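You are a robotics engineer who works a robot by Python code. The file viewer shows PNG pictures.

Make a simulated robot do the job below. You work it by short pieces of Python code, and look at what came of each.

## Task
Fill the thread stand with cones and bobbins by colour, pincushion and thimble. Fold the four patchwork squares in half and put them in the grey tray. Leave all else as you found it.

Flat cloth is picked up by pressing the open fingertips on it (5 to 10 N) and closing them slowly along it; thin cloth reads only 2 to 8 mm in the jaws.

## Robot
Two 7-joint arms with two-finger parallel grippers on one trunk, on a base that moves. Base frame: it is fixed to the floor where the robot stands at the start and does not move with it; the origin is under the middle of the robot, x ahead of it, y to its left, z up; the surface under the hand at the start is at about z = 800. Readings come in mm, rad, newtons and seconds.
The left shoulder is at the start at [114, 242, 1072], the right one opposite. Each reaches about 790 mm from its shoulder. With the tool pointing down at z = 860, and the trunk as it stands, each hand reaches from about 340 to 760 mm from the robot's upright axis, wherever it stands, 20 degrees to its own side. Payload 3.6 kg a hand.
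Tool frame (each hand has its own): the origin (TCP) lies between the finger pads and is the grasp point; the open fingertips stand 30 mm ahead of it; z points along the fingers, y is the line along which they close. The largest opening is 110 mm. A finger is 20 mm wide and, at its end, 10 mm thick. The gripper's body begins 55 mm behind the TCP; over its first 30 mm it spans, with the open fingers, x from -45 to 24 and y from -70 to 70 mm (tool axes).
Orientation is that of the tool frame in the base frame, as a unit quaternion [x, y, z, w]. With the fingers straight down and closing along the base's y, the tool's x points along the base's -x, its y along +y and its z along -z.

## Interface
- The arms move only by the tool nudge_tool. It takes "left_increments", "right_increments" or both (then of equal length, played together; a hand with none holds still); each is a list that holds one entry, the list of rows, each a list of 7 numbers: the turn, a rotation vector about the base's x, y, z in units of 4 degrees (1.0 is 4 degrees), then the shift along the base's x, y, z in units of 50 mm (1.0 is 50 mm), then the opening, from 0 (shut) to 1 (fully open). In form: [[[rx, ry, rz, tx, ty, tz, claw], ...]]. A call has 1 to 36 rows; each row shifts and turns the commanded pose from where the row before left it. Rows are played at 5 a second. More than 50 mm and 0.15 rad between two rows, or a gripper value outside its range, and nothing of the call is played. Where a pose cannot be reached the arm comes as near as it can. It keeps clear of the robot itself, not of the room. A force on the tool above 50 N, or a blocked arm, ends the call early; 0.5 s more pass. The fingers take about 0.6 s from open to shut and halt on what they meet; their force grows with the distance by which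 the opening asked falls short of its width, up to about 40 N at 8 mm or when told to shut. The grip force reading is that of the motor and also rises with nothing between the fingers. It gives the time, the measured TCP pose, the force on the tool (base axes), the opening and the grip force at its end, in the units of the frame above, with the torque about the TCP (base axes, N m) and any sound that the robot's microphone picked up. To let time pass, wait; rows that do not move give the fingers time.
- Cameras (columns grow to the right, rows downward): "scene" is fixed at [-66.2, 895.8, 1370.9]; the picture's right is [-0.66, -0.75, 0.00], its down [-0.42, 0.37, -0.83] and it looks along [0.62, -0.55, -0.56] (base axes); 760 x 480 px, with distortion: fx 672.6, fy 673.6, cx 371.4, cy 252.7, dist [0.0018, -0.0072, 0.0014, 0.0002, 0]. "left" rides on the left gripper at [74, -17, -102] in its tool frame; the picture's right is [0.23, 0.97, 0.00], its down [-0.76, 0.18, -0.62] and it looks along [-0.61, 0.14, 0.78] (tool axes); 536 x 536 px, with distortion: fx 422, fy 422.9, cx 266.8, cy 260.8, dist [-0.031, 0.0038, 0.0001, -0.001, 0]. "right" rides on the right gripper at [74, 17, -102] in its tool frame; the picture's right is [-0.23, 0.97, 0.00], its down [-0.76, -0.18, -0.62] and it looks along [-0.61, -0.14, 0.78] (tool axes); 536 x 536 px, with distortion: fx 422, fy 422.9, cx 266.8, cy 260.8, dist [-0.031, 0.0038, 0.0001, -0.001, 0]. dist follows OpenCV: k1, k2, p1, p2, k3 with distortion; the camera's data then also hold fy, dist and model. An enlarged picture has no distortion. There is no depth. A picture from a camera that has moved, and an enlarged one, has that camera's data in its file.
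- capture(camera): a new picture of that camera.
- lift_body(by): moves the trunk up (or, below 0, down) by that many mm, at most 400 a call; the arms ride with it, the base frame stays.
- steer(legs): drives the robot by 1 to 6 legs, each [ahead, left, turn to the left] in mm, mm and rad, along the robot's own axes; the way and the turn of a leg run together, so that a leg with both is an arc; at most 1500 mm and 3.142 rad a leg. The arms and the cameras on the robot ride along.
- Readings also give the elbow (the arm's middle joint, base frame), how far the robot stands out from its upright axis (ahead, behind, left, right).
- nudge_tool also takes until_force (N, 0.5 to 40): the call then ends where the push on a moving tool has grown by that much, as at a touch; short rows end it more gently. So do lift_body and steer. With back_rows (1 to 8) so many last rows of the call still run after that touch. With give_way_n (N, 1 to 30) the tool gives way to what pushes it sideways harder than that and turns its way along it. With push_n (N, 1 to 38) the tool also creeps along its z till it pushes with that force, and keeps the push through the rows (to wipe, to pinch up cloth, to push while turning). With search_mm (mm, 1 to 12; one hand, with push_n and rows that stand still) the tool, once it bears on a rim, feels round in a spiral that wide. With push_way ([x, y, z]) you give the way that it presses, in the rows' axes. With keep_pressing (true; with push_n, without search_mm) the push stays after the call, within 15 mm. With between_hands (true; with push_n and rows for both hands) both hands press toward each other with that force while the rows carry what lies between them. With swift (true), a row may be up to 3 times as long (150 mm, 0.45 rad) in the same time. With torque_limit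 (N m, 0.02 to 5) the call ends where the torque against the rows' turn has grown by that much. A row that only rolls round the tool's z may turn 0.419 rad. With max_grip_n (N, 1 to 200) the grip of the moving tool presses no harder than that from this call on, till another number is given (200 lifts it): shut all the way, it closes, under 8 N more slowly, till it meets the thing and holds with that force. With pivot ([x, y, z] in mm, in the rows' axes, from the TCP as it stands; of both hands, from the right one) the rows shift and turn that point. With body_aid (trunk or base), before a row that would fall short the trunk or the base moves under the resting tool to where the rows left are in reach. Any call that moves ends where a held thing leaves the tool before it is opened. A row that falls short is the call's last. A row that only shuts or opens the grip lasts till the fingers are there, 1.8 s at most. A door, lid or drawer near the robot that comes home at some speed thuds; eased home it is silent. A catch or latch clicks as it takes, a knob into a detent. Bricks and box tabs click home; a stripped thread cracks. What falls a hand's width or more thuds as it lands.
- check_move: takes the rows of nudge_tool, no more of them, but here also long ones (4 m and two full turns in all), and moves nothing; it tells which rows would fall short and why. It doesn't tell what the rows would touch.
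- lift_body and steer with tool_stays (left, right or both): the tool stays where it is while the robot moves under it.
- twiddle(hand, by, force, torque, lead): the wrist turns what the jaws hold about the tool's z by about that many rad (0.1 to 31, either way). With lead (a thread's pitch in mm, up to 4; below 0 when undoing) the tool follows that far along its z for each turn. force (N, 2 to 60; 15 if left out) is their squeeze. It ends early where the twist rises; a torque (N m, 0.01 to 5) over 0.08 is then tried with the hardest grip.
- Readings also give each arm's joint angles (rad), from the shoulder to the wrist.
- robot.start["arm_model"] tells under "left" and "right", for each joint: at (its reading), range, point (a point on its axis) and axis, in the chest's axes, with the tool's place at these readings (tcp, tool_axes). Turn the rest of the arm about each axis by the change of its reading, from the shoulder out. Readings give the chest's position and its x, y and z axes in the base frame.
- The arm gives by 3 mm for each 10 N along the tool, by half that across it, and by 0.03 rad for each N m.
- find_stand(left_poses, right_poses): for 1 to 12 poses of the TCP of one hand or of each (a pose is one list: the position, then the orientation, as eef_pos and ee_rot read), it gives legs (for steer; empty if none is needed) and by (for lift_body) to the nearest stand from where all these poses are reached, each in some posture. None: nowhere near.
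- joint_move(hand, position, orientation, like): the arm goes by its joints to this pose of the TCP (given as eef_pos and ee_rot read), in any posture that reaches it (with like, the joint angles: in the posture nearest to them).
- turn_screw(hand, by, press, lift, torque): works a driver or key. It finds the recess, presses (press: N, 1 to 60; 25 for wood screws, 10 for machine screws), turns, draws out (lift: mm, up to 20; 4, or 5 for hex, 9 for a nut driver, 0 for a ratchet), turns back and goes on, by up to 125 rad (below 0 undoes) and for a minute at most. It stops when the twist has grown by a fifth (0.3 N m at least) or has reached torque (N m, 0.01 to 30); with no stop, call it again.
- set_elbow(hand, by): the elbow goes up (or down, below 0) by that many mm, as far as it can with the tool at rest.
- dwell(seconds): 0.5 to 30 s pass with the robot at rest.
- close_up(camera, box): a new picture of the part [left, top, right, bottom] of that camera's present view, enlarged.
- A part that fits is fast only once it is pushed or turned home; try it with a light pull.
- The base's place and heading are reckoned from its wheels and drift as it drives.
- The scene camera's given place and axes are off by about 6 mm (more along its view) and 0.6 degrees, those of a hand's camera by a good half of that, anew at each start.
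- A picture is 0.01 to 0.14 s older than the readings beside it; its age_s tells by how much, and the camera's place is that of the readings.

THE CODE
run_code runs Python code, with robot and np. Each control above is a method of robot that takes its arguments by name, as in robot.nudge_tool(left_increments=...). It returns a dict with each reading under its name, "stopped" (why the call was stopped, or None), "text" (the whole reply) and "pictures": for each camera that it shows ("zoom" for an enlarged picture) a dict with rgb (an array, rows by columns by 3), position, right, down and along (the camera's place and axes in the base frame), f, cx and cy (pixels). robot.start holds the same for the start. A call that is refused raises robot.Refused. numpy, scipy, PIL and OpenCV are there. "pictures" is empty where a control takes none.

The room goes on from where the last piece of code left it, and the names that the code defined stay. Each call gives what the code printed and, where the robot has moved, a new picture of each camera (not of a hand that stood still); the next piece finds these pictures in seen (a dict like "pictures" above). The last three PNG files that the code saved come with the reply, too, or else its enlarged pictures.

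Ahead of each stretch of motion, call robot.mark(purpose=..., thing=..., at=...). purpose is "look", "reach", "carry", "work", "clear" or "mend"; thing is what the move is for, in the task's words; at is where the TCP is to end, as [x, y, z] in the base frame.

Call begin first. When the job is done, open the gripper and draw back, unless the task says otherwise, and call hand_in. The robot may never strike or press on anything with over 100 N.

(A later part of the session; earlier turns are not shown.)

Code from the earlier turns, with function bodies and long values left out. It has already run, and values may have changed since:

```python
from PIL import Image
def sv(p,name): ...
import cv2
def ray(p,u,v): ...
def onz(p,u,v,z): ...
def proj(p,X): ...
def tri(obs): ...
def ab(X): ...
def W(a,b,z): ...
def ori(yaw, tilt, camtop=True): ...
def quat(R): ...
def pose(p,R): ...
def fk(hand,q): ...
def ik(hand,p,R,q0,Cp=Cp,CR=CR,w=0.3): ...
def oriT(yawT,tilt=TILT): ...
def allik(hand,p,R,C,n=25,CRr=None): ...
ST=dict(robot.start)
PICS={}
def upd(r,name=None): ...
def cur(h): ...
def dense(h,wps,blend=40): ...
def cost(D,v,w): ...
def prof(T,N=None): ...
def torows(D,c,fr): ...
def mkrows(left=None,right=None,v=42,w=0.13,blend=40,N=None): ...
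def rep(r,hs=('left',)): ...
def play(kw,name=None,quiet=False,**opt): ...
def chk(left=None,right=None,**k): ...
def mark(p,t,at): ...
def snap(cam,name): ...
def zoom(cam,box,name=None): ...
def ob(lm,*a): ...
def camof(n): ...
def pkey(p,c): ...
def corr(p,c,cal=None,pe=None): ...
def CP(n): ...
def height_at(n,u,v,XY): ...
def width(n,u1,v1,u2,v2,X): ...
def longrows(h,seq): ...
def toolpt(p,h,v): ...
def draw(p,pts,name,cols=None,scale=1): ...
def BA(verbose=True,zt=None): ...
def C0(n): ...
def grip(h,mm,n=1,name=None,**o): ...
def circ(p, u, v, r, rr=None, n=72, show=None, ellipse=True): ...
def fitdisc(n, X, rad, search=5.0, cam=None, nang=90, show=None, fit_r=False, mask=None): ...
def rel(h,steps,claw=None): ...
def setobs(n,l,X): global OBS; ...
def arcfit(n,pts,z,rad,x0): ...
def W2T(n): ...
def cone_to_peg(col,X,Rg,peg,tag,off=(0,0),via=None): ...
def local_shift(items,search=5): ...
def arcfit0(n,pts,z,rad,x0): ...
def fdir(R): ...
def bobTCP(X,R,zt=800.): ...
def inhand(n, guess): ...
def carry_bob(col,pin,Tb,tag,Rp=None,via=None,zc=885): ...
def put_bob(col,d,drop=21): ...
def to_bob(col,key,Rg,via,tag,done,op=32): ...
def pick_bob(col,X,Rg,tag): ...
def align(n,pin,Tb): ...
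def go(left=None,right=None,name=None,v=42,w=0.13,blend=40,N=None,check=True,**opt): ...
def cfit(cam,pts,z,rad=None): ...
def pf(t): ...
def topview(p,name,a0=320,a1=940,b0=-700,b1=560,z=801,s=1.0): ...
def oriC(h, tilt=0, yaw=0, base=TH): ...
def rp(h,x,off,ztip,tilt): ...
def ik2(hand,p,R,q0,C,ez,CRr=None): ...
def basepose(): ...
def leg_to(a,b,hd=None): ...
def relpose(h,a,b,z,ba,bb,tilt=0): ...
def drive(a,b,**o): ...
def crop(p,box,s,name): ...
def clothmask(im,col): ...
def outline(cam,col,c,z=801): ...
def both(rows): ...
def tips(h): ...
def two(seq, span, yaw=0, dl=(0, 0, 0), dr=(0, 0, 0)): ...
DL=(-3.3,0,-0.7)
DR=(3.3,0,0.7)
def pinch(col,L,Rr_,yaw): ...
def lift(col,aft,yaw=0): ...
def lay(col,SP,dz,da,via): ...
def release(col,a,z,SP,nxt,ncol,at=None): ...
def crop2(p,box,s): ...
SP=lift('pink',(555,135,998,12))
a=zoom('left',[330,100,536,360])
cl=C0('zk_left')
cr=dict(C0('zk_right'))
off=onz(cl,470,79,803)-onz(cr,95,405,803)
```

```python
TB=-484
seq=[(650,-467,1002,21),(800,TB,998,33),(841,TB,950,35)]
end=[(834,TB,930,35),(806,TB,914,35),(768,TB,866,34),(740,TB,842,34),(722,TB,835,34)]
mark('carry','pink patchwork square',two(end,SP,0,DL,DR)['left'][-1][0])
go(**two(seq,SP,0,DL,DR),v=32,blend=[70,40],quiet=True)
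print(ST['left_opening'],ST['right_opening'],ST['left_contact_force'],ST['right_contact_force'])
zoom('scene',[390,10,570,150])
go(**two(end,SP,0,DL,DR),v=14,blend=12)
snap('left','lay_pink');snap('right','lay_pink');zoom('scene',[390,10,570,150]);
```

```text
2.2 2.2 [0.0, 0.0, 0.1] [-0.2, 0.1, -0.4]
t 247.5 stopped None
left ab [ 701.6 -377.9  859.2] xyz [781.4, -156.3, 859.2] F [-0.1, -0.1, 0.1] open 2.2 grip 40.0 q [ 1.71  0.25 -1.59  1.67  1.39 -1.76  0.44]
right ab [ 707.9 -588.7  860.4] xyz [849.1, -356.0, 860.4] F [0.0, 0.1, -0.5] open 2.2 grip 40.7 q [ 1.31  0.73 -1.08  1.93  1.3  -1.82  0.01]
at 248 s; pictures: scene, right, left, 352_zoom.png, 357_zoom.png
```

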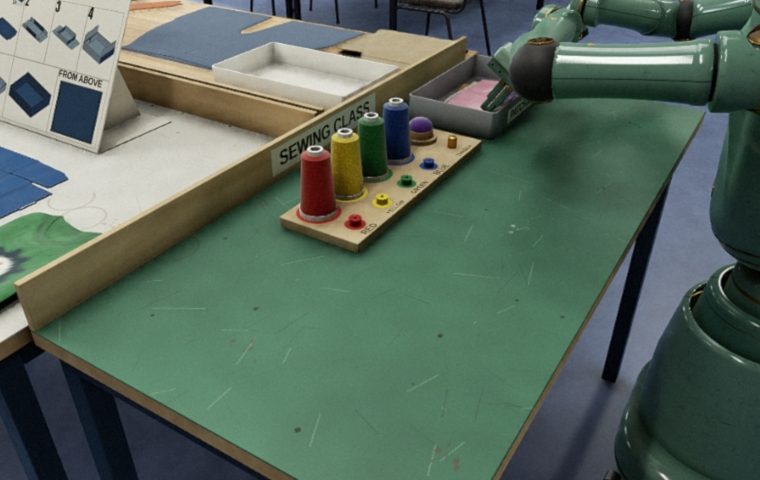

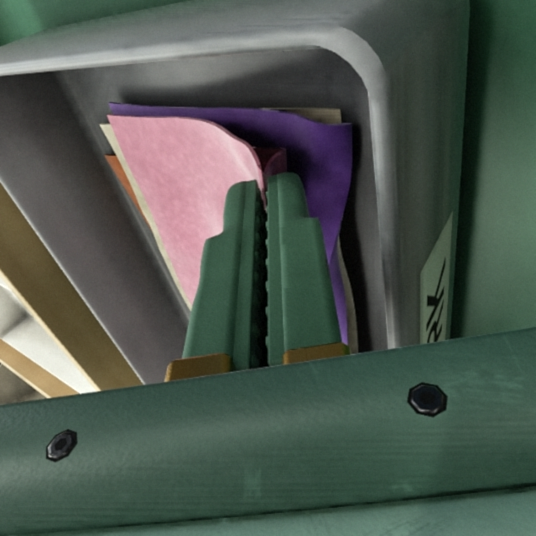

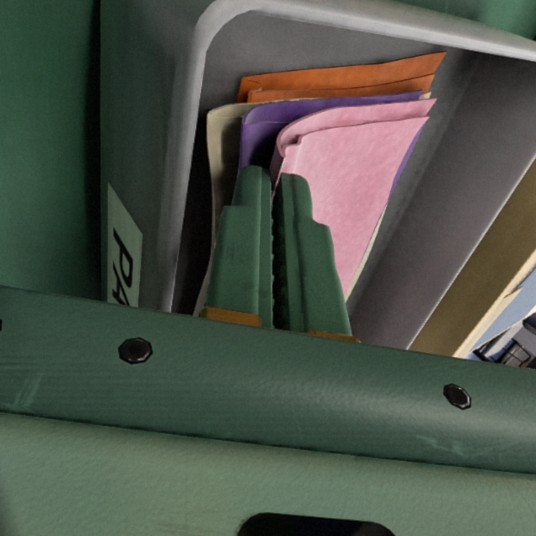

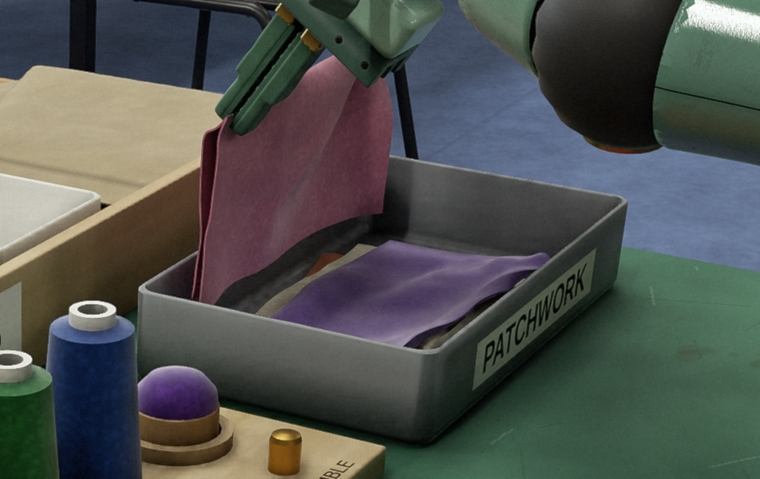

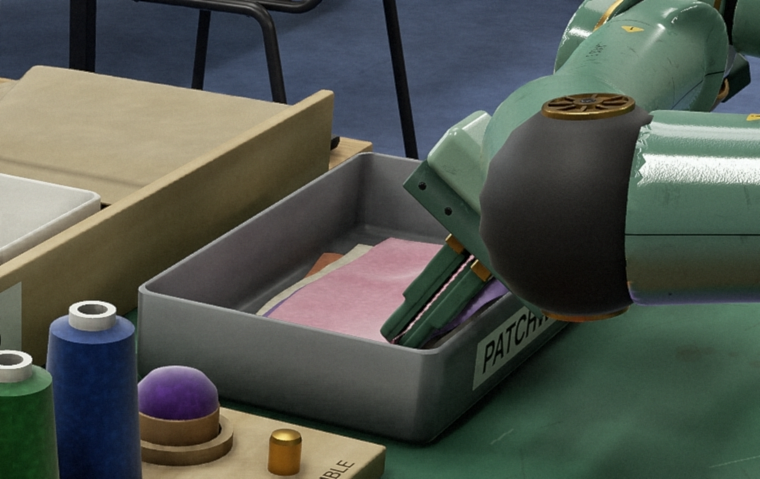

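```python
wp=two([(706,TB,900,27,20)],SP,0,DL,DR);w2=two([(590,-470,1000,15,110)],230,0,DL,DR)
mark('clear','pink patchwork square',w2['left'][0][0])
play(both([[0,0,0,0,0,0,16/110]]),quiet=True)
go(**{h:wp[h]+w2[h] for h in wp},v=34,blend=25)
snap('left','end');snap('right','end')
a=zoom('scene',[425,60,545,135]);
topview(C0('end_left'),'a.png',630,920,-690,-280,z=820,s=1.8);topview(C0('end_right'),'b.png',630,920,-690,-280,z=820,s=1.8);sv(a,'c.png')
```

```text
t 250.6 stopped None
left ab [ 579.4 -355.3 1029. ] xyz [658.0, -170.4, 1029.0] F [-0.2, -0.1, 0.1] open 110.0 grip 0.2 q [ 2.2   0.34 -1.5   1.89  2.36 -2.02  0.65]
right ab [ 585.9 -585.5 1029.5] xyz [731.5, -388.6, 1029.5] F [0.0, -0.6, -0.3] open 110.0 grip 0.0 q [ 1.99  0.83 -1.26  2.09  2.45 -2.28  0.51]
at 251 s; pictures: scene, right, left, a.png, b.png, c.png
```

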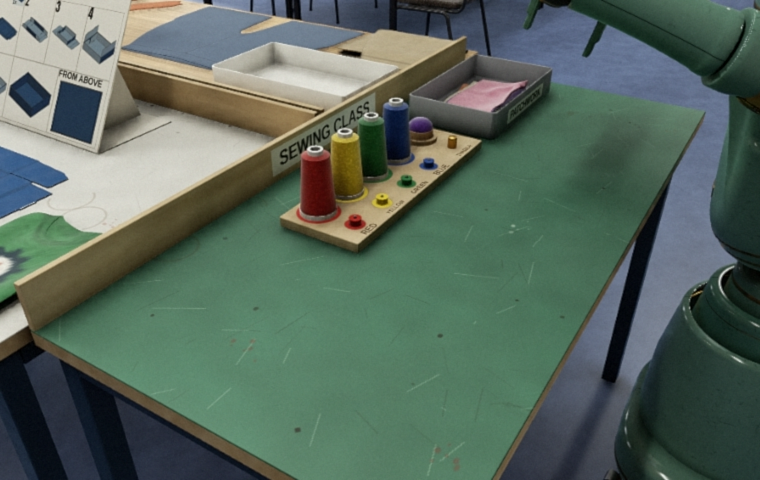

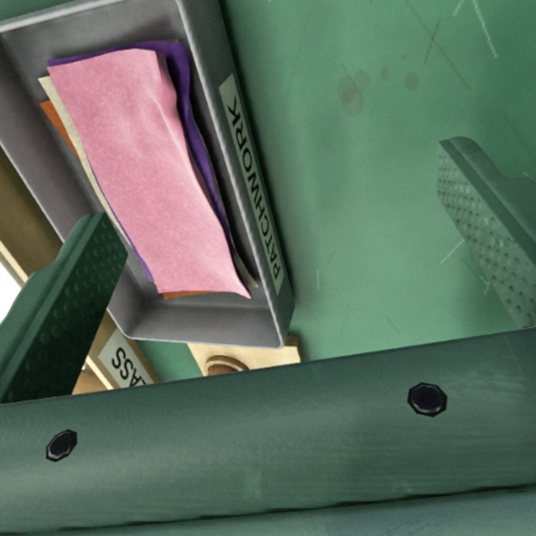

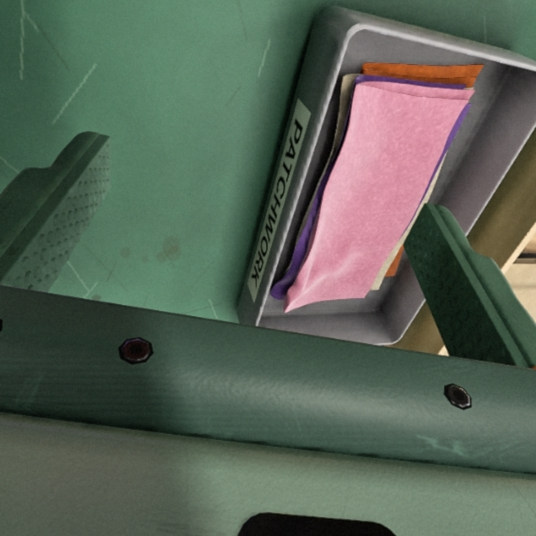

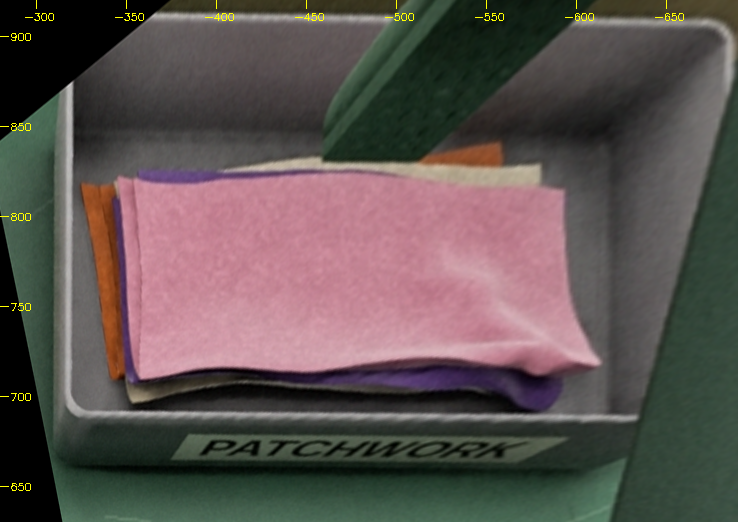

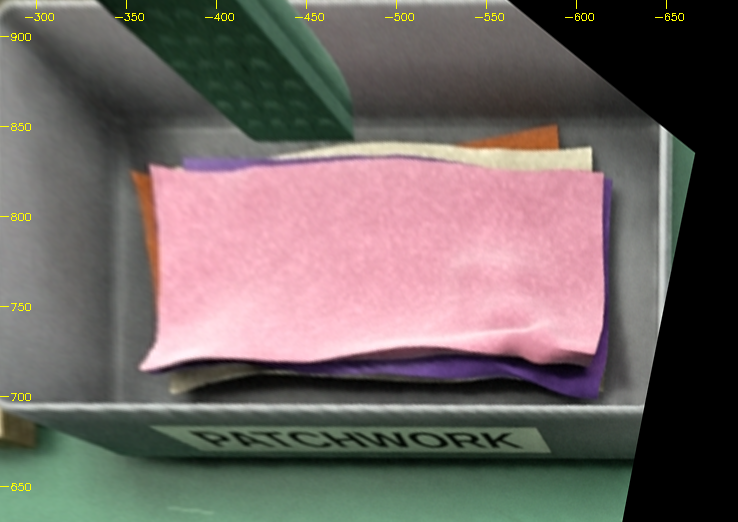

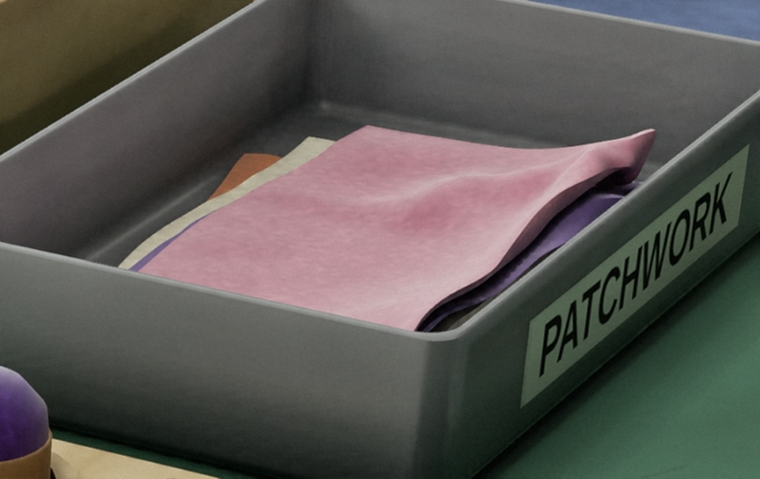

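```python
zl=zoom('left',[255,220,375,340],'ze_left');zr=zoom('right',[35,20,205,190],'ze_right');zs=zoom('scene',[270,85,490,255],'ze_scene')
```

```text
at 251 s; pictures: 366_zoom.png, 367_zoom.png, 368_zoom.png
```

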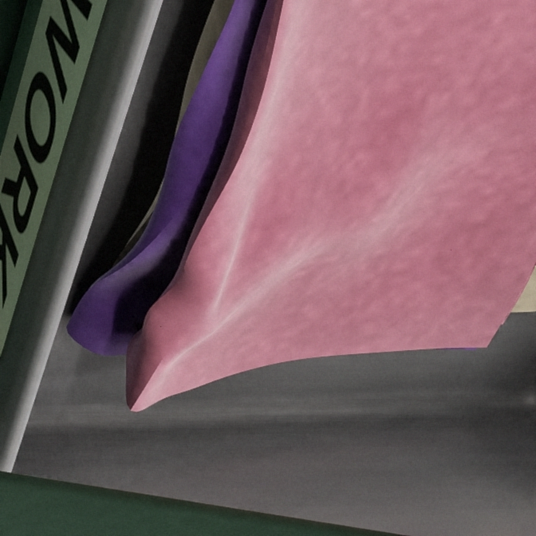

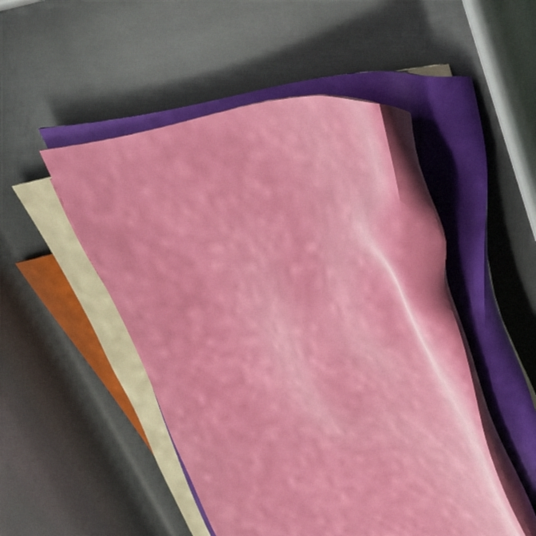

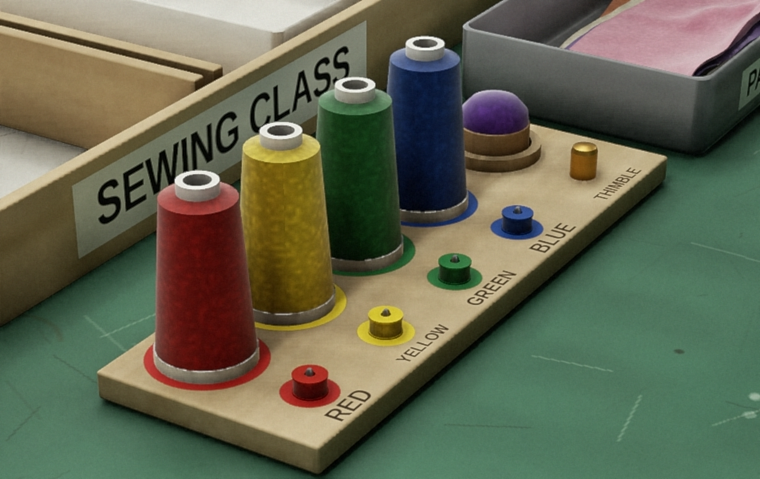

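```python
zl=zoom('left',[265,150,445,330],'ze2_left');zr=zoom('right',[30,25,230,225],'ze2_right')
zl3=zoom('left',[320,45,500,225],'ze3_left');zr3=zoom('right',[95,150,275,330],'ze3_right')
from scipy.ndimage import gaussian_filter,uniform_filter
def hp(im,s=2.0):
    g=np.log(im.astype(np.float32).mean(2)+5);return gaussian_filter(g,0.7*s)-gaussian_filter(g,4*s)
def shifted(cam,d): c=dict(cam);c['position']=cam['position']+d;return c
def sweep(c1,c2,box,zs,s=2.0,win=7):
    sc=[]
    for z in zs:
        A=hp(topview(c1,None,*box,z,s),s);B=hp(topview(c2,None,*box,z,s),s);w=win*s/2
        A=np.clip(A,-0.03,0.03);B=np.clip(B,-0.03,0.03)
        sc.append(gaussian_filter(A*B,w)/np.sqrt(gaussian_filter(A*A,w)*gaussian_filter(B*B,w)+1e-12))
    return np.array(sc)
cl=C0('ze2_left');cr=C0('ze2_right');box=(700,850,-630,-480)
zs=np.arange(795,855,1.0)
for da in(-12,-10,-8,-6,-4):
    sc=sweep(cl,shifted(cr,W(da,4,0)),box,zs);print(da,sc.max(0)[70:230,40:200].mean())
sv(zl,'a.png');sv(zr,'b.png')
```

```text
-12 0.4939703
-10 0.5228103
-8 0.6745266
-6 0.65111995
-4 0.50135285
at 251 s; pictures: a.png, b.png
```

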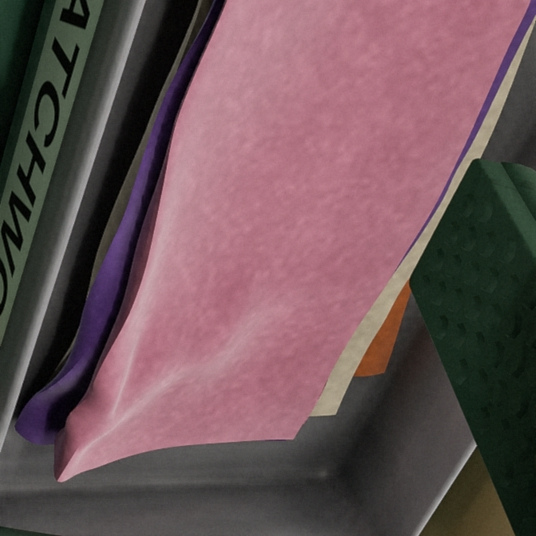

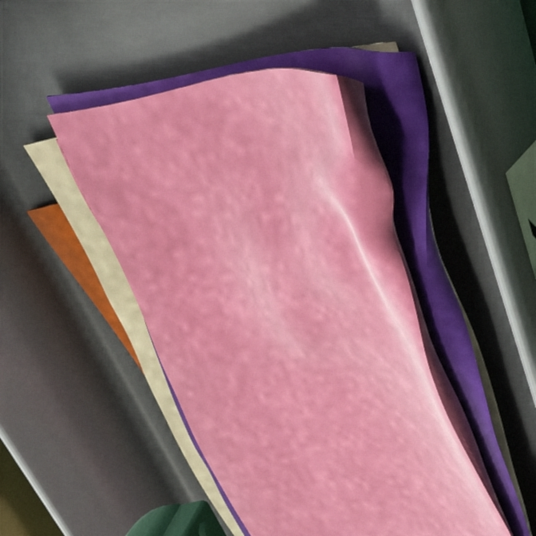

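```python
import matplotlib
matplotlib.use('Agg');import matplotlib.pyplot as plt
```

```text
Traceback (most recent call last):
  File "code94", line 2, in <module>
    import matplotlib
ModuleNotFoundError: No module named 'matplotlib'
at 251 s; pictures: none, as the robot has not moved
```

```python
crs=shifted(cr,W(-7.1,6,0))
sc=sweep(cl,crs,box,zs,win=5);k=sc.argmax(0);Z=zs[k];conf=sc.max(0)
def show(Z,conf,box,name,lo=805,hi=850,s=2,th=0.5,up=2):
    c=cv2.applyColorMap(np.clip((Z-lo)/(hi-lo)*255,0,255).astype('uint8'),cv2.COLORMAP_TURBO)[...,::-1].copy();c[conf<th]=60
    c=cv2.resize(c,None,fx=up,fy=up,interpolation=cv2.INTER_NEAREST);a0,a1,b0,b1=box
    for a in range(a0+10,a1,20):
        for b in range(b0+10,b1,20):
            i,j=int((a1-a)*s),int((b1-b)*s)
            if conf[i,j]>th: cv2.putText(c,'%d'%(Z[i,j]-800),(j*up-8,i*up+4),0,0.45,(0,0,0),1)
    for a in range(a0+10,a1,20): cv2.putText(c,str(a),(0,int((a1-a)*s*up)),0,0.35,(255,255,255),1)
    for b in range(b0+10,b1,20): cv2.putText(c,str(b),(int((b1-b)*s*up)-14,10),0,0.35,(255,255,255),1)
    Image.fromarray(c).save(name)
show(Z,conf,box,'a.png')
for nme,(u,v,u2,v2) in dict(pink=(293,439,47,115),white=(336,414,23,146),orange=(385,375,28,211),apex=(62,481,338,74)).items():
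    X,e=tri([(cl,u,v),(crs,u2,v2)]);print(nme,ab(X),np.round(e,2))
box2=(700,850,-500,-330)
sc=sweep(C0('ze3_left'),shifted(C0('ze3_right'),W(-7.1,6,0)),box2,zs,win=5);show(zs[sc.argmax(0)],sc.max(0),box2,'b.png')
```

```text
pink [ 827.69 -606.9   807.36] [0.55 0.55]
white [ 848.6  -598.66  801.38] [0.69 0.69]
orange [ 864.2  -578.07  799.05] [0.03 0.03]
apex [ 713.48 -604.82  826.93] [1.66 1.66]
at 251 s; pictures: a.png, b.png
```

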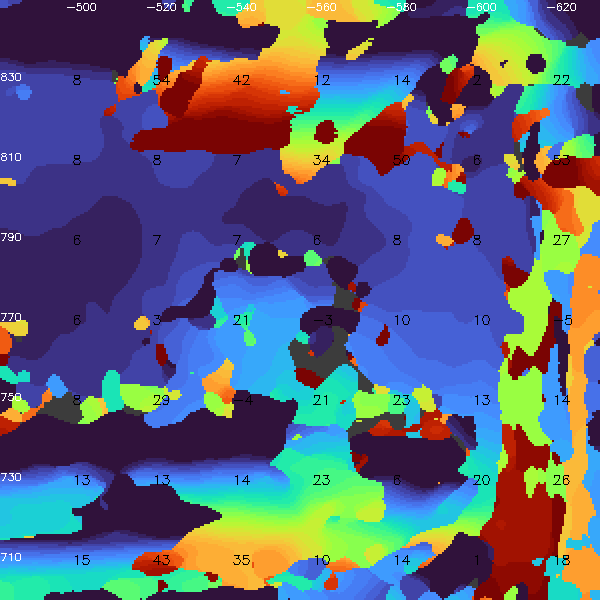

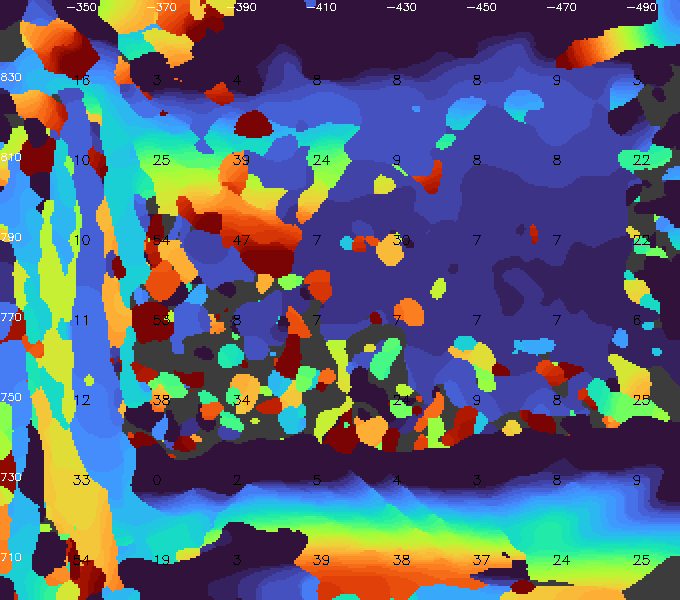

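```python
e=snap('scene','final')
A=np.array(PICS['s_scene']['rgb']).astype(float);B=np.array(e['rgb']).astype(float)
D=np.clip(np.abs(gaussian_filter(A-B,(0.8,0.8,0))).max(2)*4,0,255).astype('uint8')
Image.fromarray(D).save('a.png')
z=zoom('scene',[400,45,560,145]);Image.fromarray(np.vstack([PICS['zs3']['rgb'],z['rgb']]).astype('uint8')).save('b.png')
print(ST['left_opening'],ST['right_opening'])
```

```text
110.0 110.0
at 251 s; pictures: a.png, b.png
```

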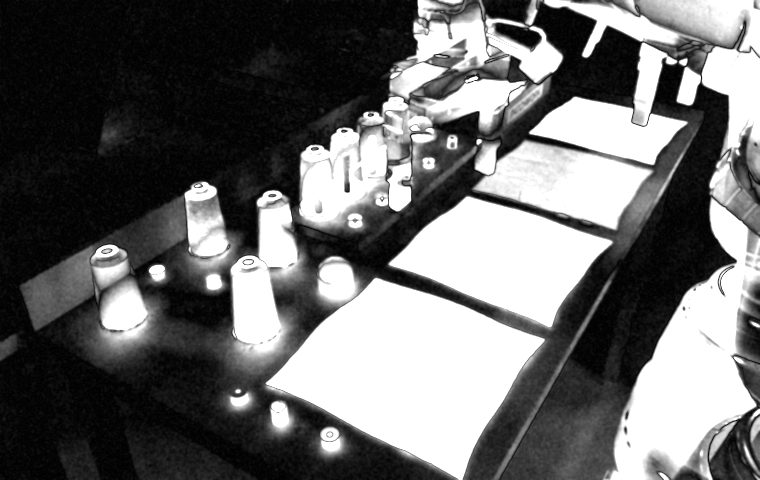

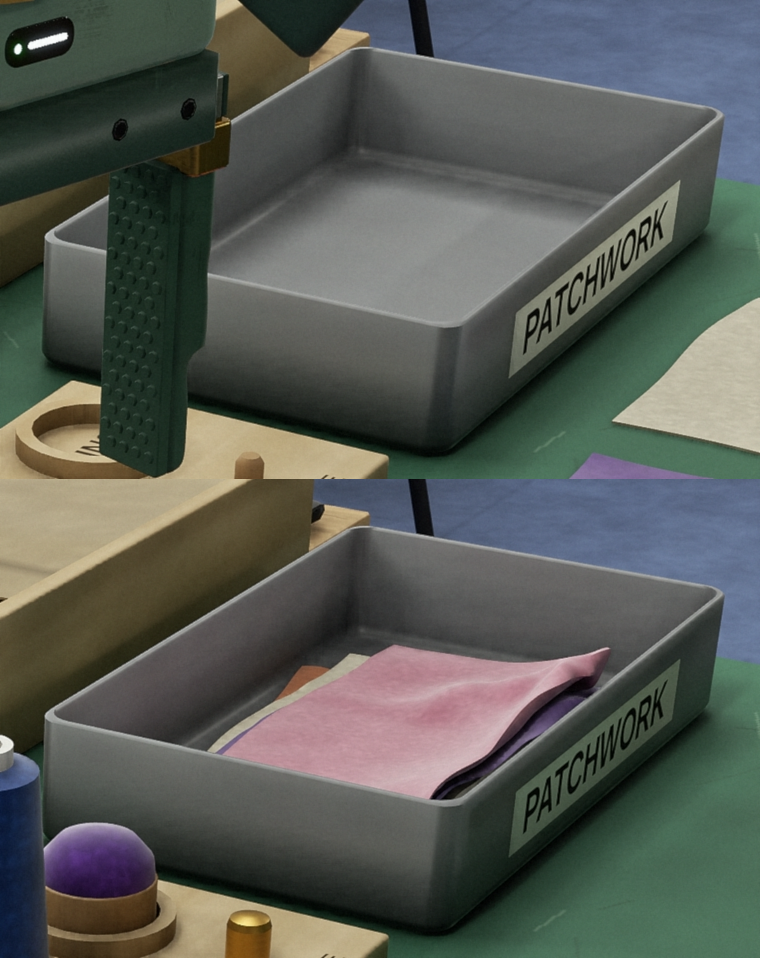

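Request:
hand_in()

```text
Handed in.
```

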